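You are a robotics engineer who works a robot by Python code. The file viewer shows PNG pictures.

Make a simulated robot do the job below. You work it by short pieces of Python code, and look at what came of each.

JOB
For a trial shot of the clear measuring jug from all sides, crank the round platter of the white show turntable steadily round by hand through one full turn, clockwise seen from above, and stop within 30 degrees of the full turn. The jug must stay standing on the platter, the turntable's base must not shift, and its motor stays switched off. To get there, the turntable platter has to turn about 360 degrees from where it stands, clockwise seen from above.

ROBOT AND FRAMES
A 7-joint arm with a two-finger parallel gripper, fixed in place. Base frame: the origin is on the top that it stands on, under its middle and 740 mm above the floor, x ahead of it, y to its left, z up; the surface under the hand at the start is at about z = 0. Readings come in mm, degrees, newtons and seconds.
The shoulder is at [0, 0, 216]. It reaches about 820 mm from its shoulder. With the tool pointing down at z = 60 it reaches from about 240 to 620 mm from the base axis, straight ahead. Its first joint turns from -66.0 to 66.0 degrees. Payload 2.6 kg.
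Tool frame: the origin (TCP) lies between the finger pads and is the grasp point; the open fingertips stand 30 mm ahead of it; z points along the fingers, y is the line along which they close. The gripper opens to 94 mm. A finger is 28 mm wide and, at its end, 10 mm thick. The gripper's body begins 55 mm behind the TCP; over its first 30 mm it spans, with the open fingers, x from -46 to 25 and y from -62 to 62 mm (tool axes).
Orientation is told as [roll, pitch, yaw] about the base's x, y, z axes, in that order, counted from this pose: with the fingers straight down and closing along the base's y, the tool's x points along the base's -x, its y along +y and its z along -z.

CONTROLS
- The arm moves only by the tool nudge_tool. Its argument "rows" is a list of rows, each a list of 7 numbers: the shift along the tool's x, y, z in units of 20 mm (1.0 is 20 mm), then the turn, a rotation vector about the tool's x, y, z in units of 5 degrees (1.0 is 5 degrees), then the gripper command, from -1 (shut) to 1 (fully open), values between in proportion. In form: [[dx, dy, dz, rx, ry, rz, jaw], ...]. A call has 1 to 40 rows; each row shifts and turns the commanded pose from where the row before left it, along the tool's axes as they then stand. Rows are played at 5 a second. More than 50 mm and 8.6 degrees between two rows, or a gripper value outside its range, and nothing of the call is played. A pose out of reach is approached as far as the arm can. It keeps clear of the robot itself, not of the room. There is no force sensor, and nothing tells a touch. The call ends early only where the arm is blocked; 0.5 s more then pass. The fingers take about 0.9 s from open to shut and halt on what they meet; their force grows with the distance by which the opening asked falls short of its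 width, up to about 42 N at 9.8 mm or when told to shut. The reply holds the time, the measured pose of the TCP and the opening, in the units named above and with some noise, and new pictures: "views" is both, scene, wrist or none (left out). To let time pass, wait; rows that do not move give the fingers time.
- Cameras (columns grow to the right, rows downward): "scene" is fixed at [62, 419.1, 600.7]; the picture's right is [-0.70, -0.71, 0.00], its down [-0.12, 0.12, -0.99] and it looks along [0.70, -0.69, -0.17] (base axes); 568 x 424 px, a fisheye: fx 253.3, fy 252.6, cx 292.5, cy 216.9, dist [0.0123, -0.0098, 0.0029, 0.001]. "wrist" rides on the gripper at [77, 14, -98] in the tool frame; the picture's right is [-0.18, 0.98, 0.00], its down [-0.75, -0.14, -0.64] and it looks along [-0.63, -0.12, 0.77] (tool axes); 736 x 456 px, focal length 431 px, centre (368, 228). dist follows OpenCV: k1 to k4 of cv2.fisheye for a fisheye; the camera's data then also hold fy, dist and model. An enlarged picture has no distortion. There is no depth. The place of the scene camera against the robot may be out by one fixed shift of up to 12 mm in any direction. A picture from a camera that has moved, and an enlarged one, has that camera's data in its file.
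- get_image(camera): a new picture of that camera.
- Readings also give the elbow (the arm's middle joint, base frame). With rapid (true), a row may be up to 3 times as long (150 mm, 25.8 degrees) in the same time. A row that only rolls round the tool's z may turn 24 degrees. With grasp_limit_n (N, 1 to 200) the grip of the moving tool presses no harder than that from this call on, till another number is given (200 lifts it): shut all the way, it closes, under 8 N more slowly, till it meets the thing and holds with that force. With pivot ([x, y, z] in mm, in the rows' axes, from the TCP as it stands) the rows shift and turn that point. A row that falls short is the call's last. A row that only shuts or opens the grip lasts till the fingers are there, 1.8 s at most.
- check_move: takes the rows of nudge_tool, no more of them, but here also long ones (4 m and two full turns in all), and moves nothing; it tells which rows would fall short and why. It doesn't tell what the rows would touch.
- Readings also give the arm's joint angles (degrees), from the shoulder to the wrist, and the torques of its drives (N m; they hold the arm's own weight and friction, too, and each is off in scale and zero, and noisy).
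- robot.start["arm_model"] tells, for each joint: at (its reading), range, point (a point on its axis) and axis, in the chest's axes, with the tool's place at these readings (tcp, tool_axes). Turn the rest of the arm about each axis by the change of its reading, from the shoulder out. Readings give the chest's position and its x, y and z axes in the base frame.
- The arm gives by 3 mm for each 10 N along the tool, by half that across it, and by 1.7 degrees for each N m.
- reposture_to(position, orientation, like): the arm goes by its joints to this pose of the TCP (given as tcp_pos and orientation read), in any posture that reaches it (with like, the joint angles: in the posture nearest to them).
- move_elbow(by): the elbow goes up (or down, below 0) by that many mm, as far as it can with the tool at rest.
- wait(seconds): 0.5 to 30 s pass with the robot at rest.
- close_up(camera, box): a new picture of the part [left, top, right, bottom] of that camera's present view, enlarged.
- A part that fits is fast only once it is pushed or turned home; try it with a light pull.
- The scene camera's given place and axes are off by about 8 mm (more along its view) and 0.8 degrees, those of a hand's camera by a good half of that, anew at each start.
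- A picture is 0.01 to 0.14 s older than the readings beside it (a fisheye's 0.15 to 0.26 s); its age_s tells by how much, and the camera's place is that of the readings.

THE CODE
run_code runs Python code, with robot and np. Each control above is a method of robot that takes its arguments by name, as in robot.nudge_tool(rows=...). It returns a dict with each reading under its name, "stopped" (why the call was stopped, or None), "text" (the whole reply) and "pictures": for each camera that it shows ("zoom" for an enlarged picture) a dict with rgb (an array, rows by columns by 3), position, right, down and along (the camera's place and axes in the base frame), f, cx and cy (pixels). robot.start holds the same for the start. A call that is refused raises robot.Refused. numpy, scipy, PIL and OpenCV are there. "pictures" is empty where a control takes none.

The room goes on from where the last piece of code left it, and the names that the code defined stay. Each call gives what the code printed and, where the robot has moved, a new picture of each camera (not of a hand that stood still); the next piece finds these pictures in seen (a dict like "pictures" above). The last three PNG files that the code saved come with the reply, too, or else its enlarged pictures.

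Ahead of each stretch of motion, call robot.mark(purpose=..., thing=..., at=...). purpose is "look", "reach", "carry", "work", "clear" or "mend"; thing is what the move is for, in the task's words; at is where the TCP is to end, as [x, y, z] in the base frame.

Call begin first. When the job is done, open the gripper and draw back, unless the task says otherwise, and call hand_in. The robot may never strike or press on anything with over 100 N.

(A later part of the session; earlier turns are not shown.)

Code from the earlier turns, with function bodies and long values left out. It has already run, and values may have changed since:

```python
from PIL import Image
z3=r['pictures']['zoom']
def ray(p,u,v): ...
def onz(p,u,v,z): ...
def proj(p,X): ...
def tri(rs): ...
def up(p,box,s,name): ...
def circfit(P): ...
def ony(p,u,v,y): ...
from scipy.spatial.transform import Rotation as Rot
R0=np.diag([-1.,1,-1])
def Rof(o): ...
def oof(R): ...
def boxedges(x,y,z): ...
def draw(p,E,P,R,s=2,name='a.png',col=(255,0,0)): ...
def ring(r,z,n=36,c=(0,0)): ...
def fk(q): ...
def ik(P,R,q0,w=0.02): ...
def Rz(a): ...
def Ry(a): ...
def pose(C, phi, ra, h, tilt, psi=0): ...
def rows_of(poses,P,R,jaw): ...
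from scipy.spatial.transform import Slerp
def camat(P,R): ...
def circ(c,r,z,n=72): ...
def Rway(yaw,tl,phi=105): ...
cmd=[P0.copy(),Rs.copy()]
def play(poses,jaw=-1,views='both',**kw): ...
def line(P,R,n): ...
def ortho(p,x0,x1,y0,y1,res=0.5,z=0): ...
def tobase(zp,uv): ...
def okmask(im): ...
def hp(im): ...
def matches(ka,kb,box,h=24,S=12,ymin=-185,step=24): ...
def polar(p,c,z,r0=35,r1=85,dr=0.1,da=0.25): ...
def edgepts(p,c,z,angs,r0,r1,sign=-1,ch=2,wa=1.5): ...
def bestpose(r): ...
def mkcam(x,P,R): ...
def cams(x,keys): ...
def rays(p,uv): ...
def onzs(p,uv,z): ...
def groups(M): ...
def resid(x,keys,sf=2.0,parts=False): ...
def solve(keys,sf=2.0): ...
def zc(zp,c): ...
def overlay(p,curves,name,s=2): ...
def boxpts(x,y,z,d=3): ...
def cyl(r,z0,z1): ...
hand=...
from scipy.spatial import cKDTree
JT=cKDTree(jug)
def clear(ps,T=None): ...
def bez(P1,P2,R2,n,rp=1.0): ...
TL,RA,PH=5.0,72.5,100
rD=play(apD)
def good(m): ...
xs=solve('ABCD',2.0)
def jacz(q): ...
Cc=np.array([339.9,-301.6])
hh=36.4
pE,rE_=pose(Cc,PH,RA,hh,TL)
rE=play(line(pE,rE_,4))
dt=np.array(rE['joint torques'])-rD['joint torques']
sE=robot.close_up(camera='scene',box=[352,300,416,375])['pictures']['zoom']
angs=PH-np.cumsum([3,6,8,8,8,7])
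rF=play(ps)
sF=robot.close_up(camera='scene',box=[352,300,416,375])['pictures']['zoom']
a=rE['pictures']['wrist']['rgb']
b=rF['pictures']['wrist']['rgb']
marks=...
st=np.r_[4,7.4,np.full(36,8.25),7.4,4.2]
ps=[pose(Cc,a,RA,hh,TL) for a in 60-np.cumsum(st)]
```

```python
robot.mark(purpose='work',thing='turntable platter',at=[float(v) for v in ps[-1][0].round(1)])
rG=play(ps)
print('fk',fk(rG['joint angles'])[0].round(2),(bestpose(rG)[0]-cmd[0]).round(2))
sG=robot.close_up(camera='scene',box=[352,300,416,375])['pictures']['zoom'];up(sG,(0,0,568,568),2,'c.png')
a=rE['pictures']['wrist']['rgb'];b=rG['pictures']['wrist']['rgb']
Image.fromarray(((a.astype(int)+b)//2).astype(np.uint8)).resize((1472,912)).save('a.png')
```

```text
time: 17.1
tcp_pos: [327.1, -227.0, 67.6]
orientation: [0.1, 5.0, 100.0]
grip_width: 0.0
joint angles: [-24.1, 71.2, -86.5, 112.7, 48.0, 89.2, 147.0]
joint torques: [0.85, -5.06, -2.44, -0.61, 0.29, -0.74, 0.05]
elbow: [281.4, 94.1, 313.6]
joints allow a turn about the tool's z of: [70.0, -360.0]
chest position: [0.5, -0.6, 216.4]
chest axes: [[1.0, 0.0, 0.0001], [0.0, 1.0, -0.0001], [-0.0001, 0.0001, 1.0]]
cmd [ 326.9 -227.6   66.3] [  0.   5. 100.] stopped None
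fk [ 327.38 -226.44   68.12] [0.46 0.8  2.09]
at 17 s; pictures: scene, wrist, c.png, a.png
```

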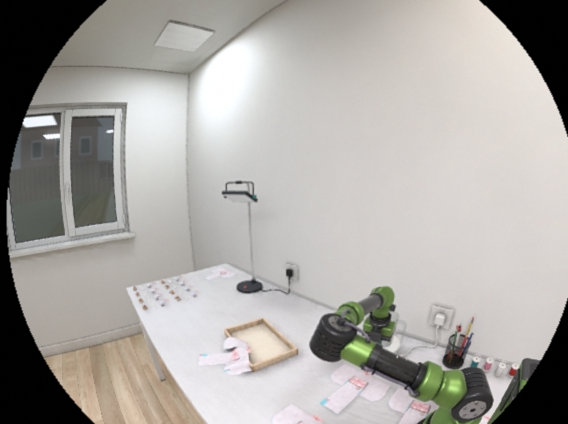

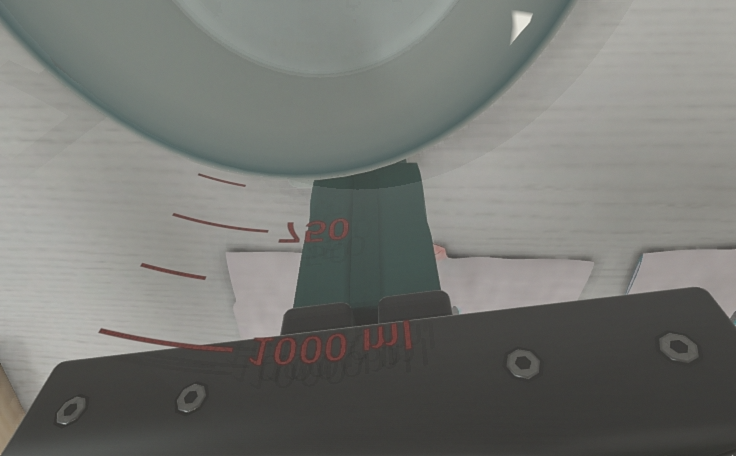

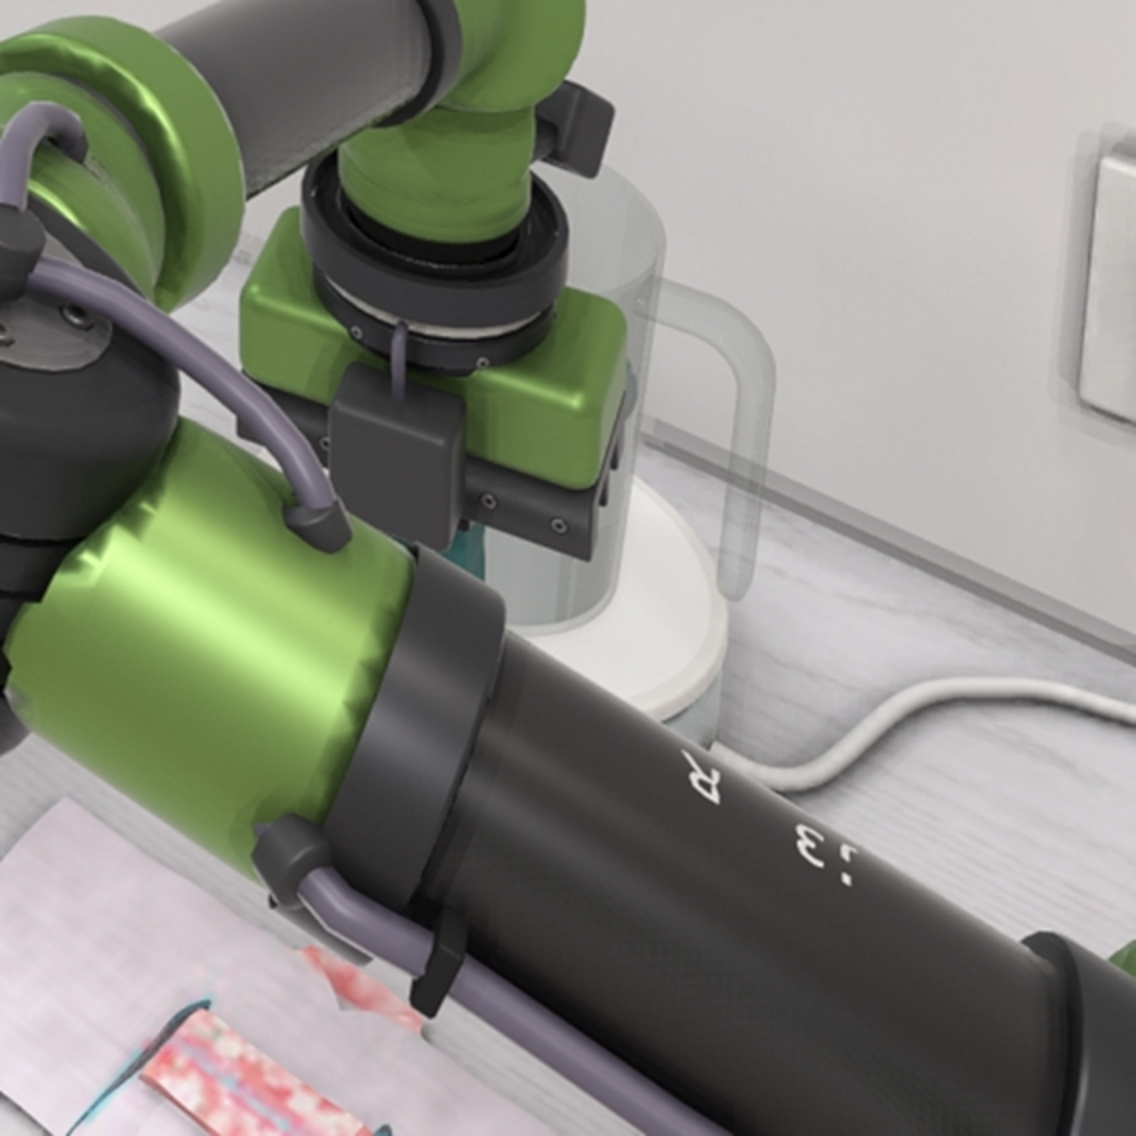

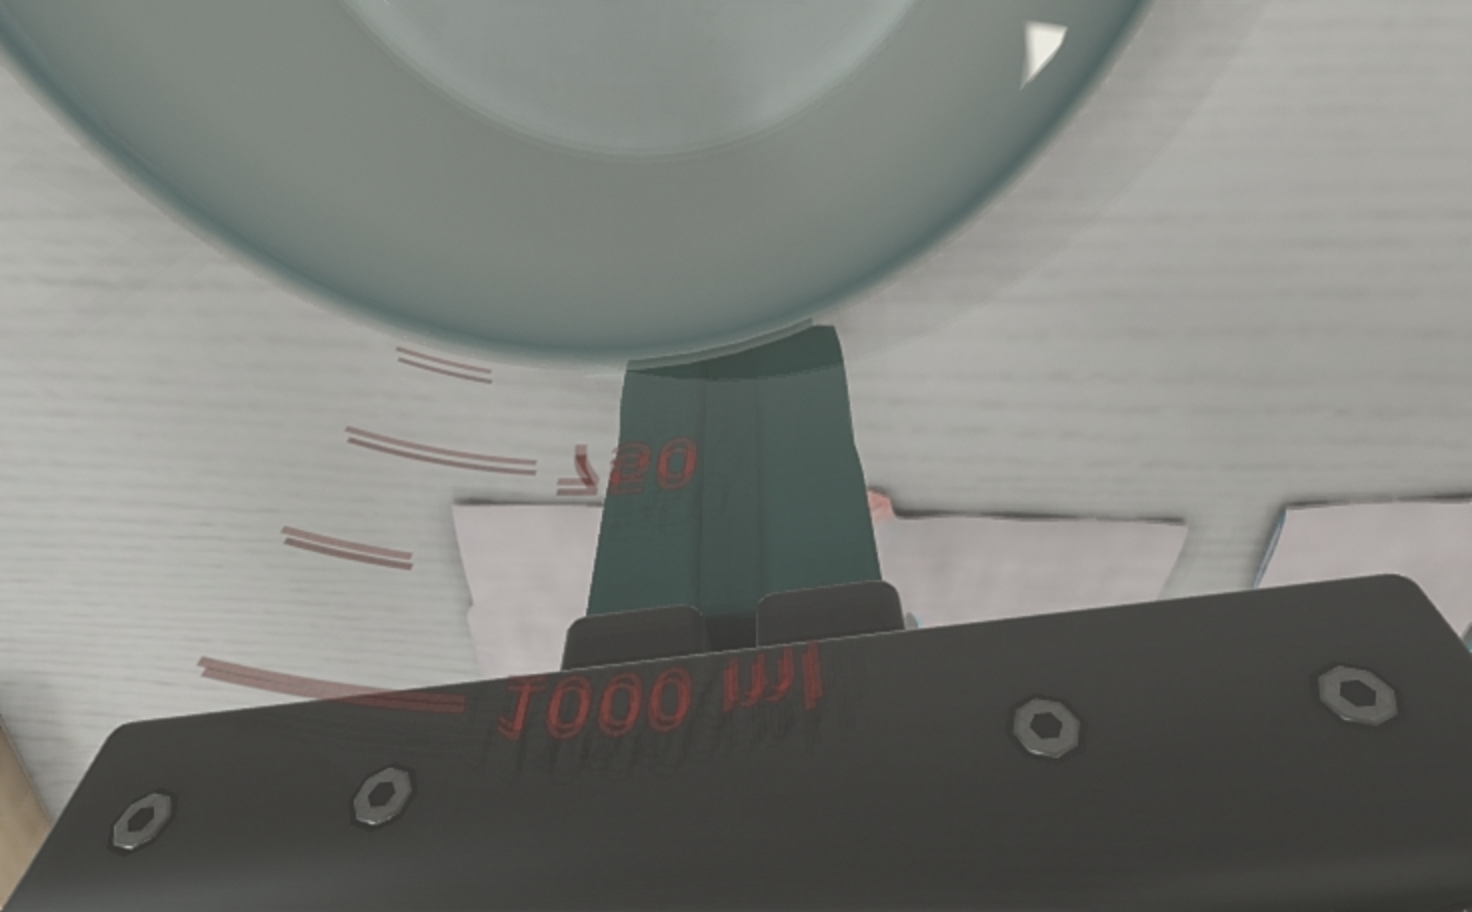

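```python
def segd(a,b,c,d):
    A=a+np.linspace(0,1,60)[:,None]*(b-a);B=c+np.linspace(0,1,200)[:,None]*(d-c)
    return cKDTree(A).query(B)[0].min()
cam=np.array([62,419.1,600.7])
handO=dict(hand,fingo=boxpts((-17,17),(-66,66),(-55,30)))
for P2,yaw in [((320,-170,215),100),((320,-170,215),130),((300,-150,230),150),((340,-170,230),150),((330,-160,240),180),((380,-160,220),130)]:
    P2=np.array(P2,float);R2=Rz(yaw)@R0
    s=np.linspace(0,1,13)[1:];s=0.5*s+0.5*(3*s**2-2*s**3)
    sl=Slerp([0,1],Rot.from_matrix([cmd[1],R2]));P1=cmd[0]-cmd[1][:,2]*110
    pp=[((1-a)**2*cmd[0]+2*a*(1-a)*P1+a*a*P2,sl(min(1,max(0,(a-0.25)/0.75))).as_matrix()) for a in s]
    q=np.array(rG['joint angles'],float)
    for p,r in pp:q=ik(p,r,q)
    pts=fk(q)[2]
    print(P2,yaw,q.round(0),pts[3].round(0),[[round(segd(a,b,cam,np.array(T))) for a,b in ((pts[1],pts[3]),(pts[3],pts[5]),(pts[5],P2))] for T in ((339,-218,22),(339,-302,100))],min(JT.query(p+v@r.T)[0].min() for p,r in pp for v in handO.values()).round(1))
```

```text
[ 320. -170.  215.] 100 [ -36.   54. -101.  107.   18.  108.  151.] [215. 123. 405.] [[45, 66, 115], [4, 40, 39]] 9.9
[ 320. -170.  215.] 130 [-38.  46. -97. 107.  15. 100. 130.] [192. 113. 434.] [[72, 85, 115], [26, 42, 39]] 9.9
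[ 300. -150.  230.] 150 [ -47.   39. -101.  111.   10.   96.  116.] [151. 121. 460.] [[93, 97, 110], [53, 56, 30]] 10.0
[ 340. -170.  230.] 150 [-36.  41. -91. 101.  11.  99. 117.] [180.  96. 451.] [[94, 107, 133], [49, 62, 64]] 9.9
[ 330. -160.  240.] 180 [-41.  32. -89. 103.   4.  94.  97.] [142.  85. 480.] [[126, 137, 132], [87, 95, 61]] 9.9
[ 380. -160.  220.] 130 [-32.  49. -90.  95.  16. 105. 135.] [213. 103. 418.] [[64, 85, 142], [15, 46, 96]] 9.9
at 17 s; pictures: none, as the robot has not moved
```

```python
P2=np.array([330,-170,220.]);R2=Rz(138)@R0
s=np.linspace(0,1,13)[1:];s=0.3*s+0.7*(3*s**2-2*s**3)
sl=Slerp([0,1],Rot.from_matrix([cmd[1],R2]));P1=cmd[0]-cmd[1][:,2]*110
pp=[((1-a)**2*cmd[0]+2*a*(1-a)*P1+a*a*P2,sl(min(1,max(0,(a-0.2)/0.8))).as_matrix()) for a in s]
jaw=[-1,-1,-1]+[1]*9
rows=rows_of(pp,*cmd,jaw)
print(max(np.linalg.norm(r[3:6])*5 for r in rows),min(JT.query(p+v@r.T)[0].min() for p,r in pp for v in handO.values()).round(1),robot.check_move(rows=rows)['text'])
robot.mark(purpose='clear',thing='turntable platter',at=P2.tolist())
rH=play(pp,jaw)
sH=robot.close_up(camera='scene',box=[352,300,416,370])['pictures']['zoom']
Image.fromarray(np.hstack([z3['rgb'],sH['rgb'],np.clip(np.abs(z3['rgb'].astype(int)-sH['rgb'])*4,0,255).astype(np.uint8)])).save('c.png')
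a=robot.start['pictures']['scene']['rgb'];b=rH['pictures']['scene']['rgb']
Image.fromarray(np.vstack([a[230:,100:],b[230:,100:]])).resize((1404,1164),Image.BICUBIC).save('a.png')
```

```text
5.349312354741524 9.7 every row is in reach
time: 20.0
tcp_pos: [330.0, -169.5, 217.8]
orientation: [0.1, 0.0, 137.9]
grip_width: 94.0
joint angles: [-37.1, 44.8, -94.7, 105.0, 14.7, 99.3, 124.6]
joint torques: [0.22, -6.41, -3.77, -3.41, -0.01, 0.0, 0.05]
elbow: [190.9, 110.4, 437.1]
joints allow a turn about the tool's z of: [110.0, -340.0]
chest position: [0.5, -0.6, 216.4]
chest axes: [[1.0, 0.0, 0.0], [0.0, 1.0, 0.0], [0.0, 0.0, 1.0]]
cmd [ 330. -170.  220.] [  0.   0. 138.] stopped None
at 20 s; pictures: scene, wrist, c.png, a.png
```

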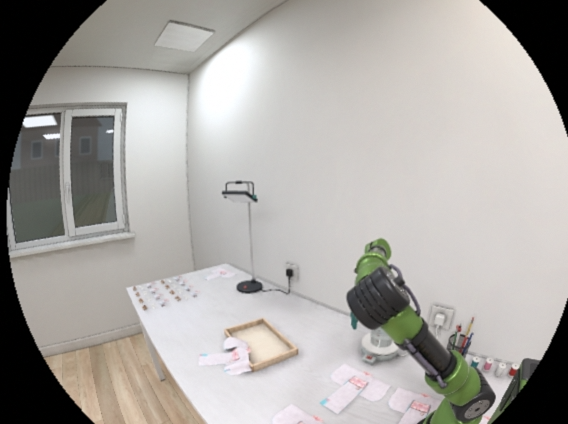

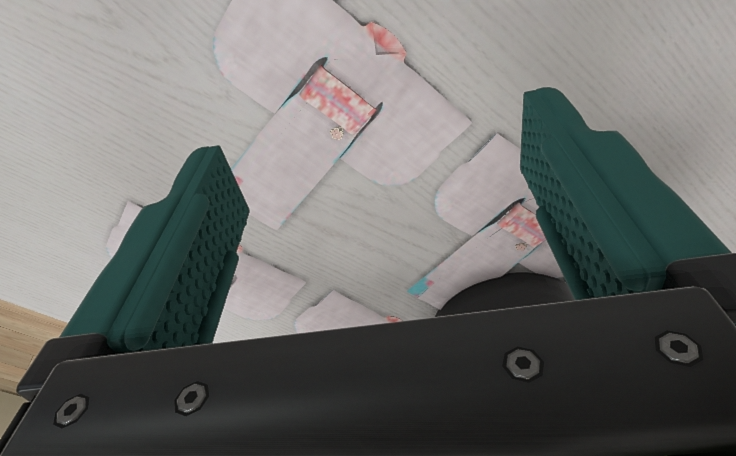

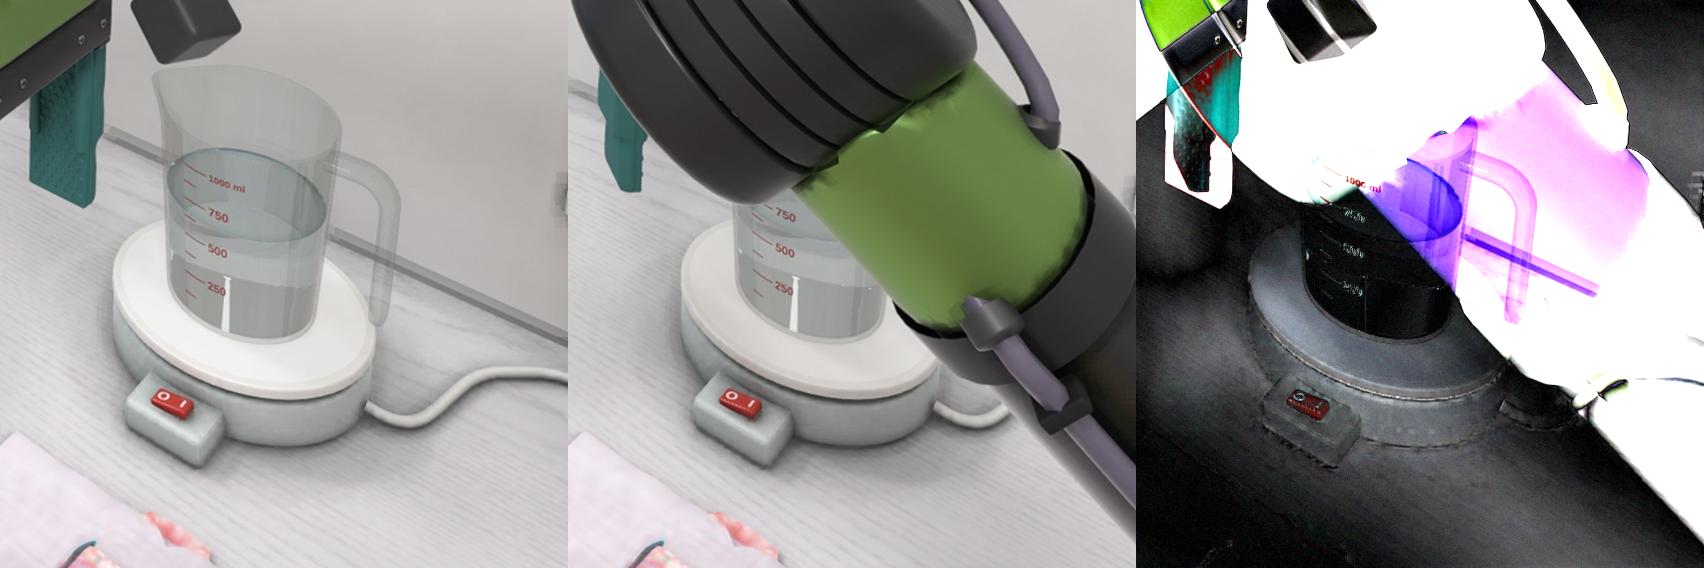

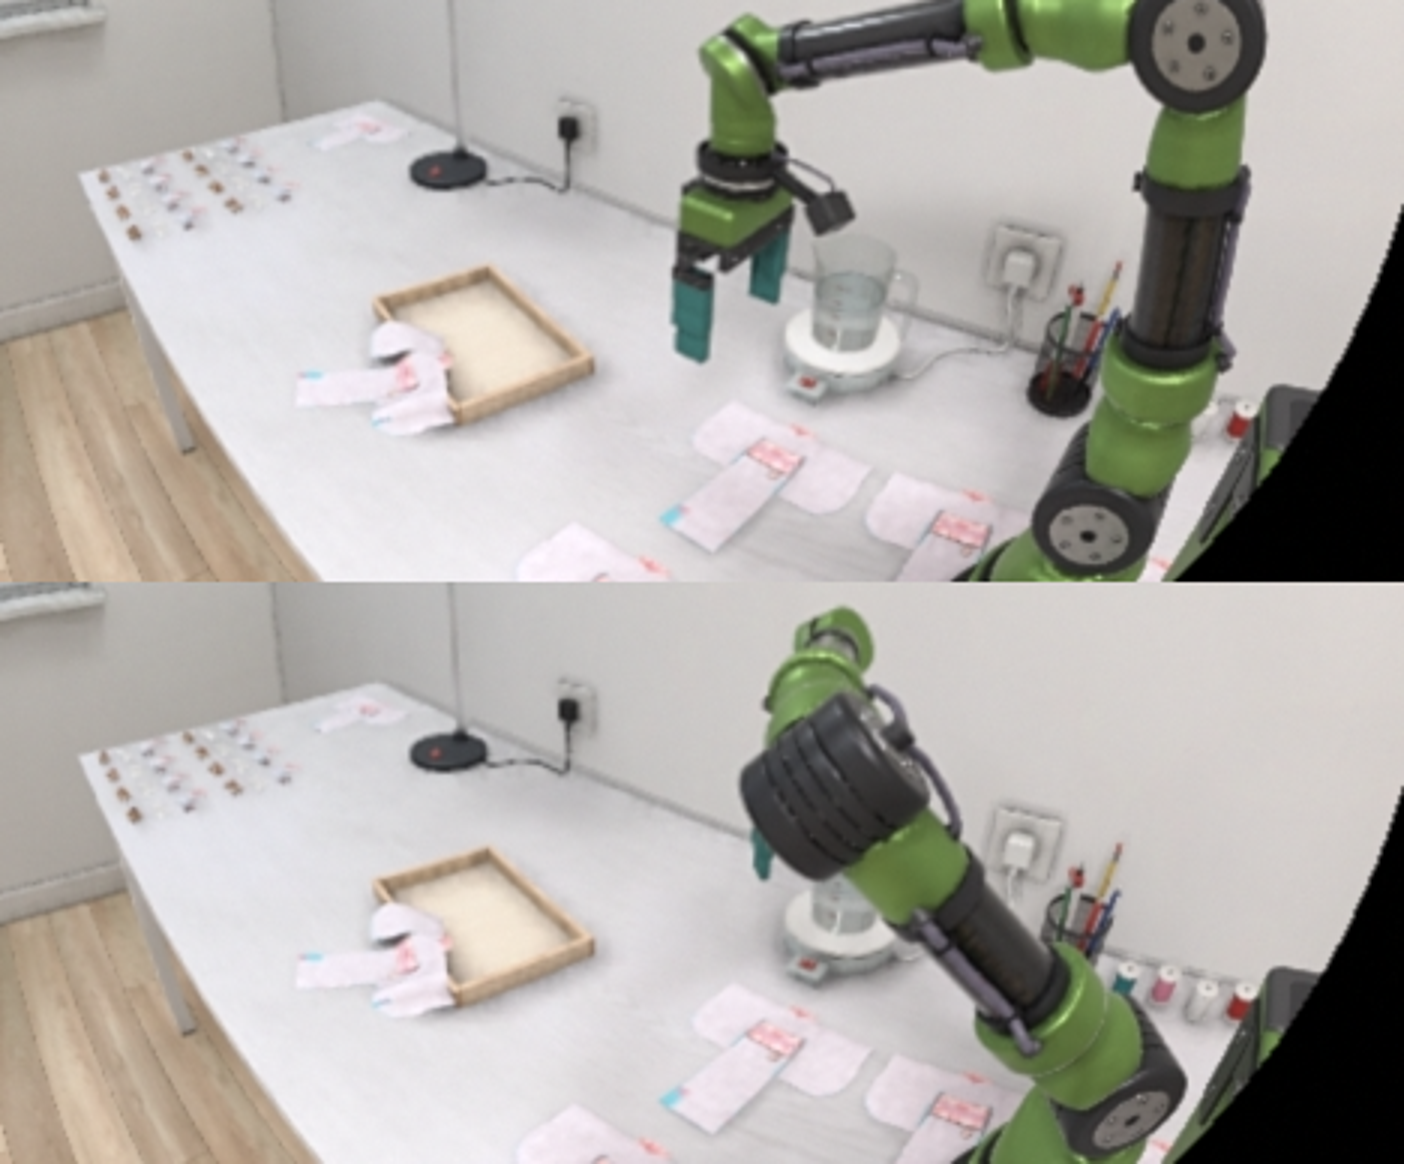

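Request:
hand_in()

```text
Handed in.
```

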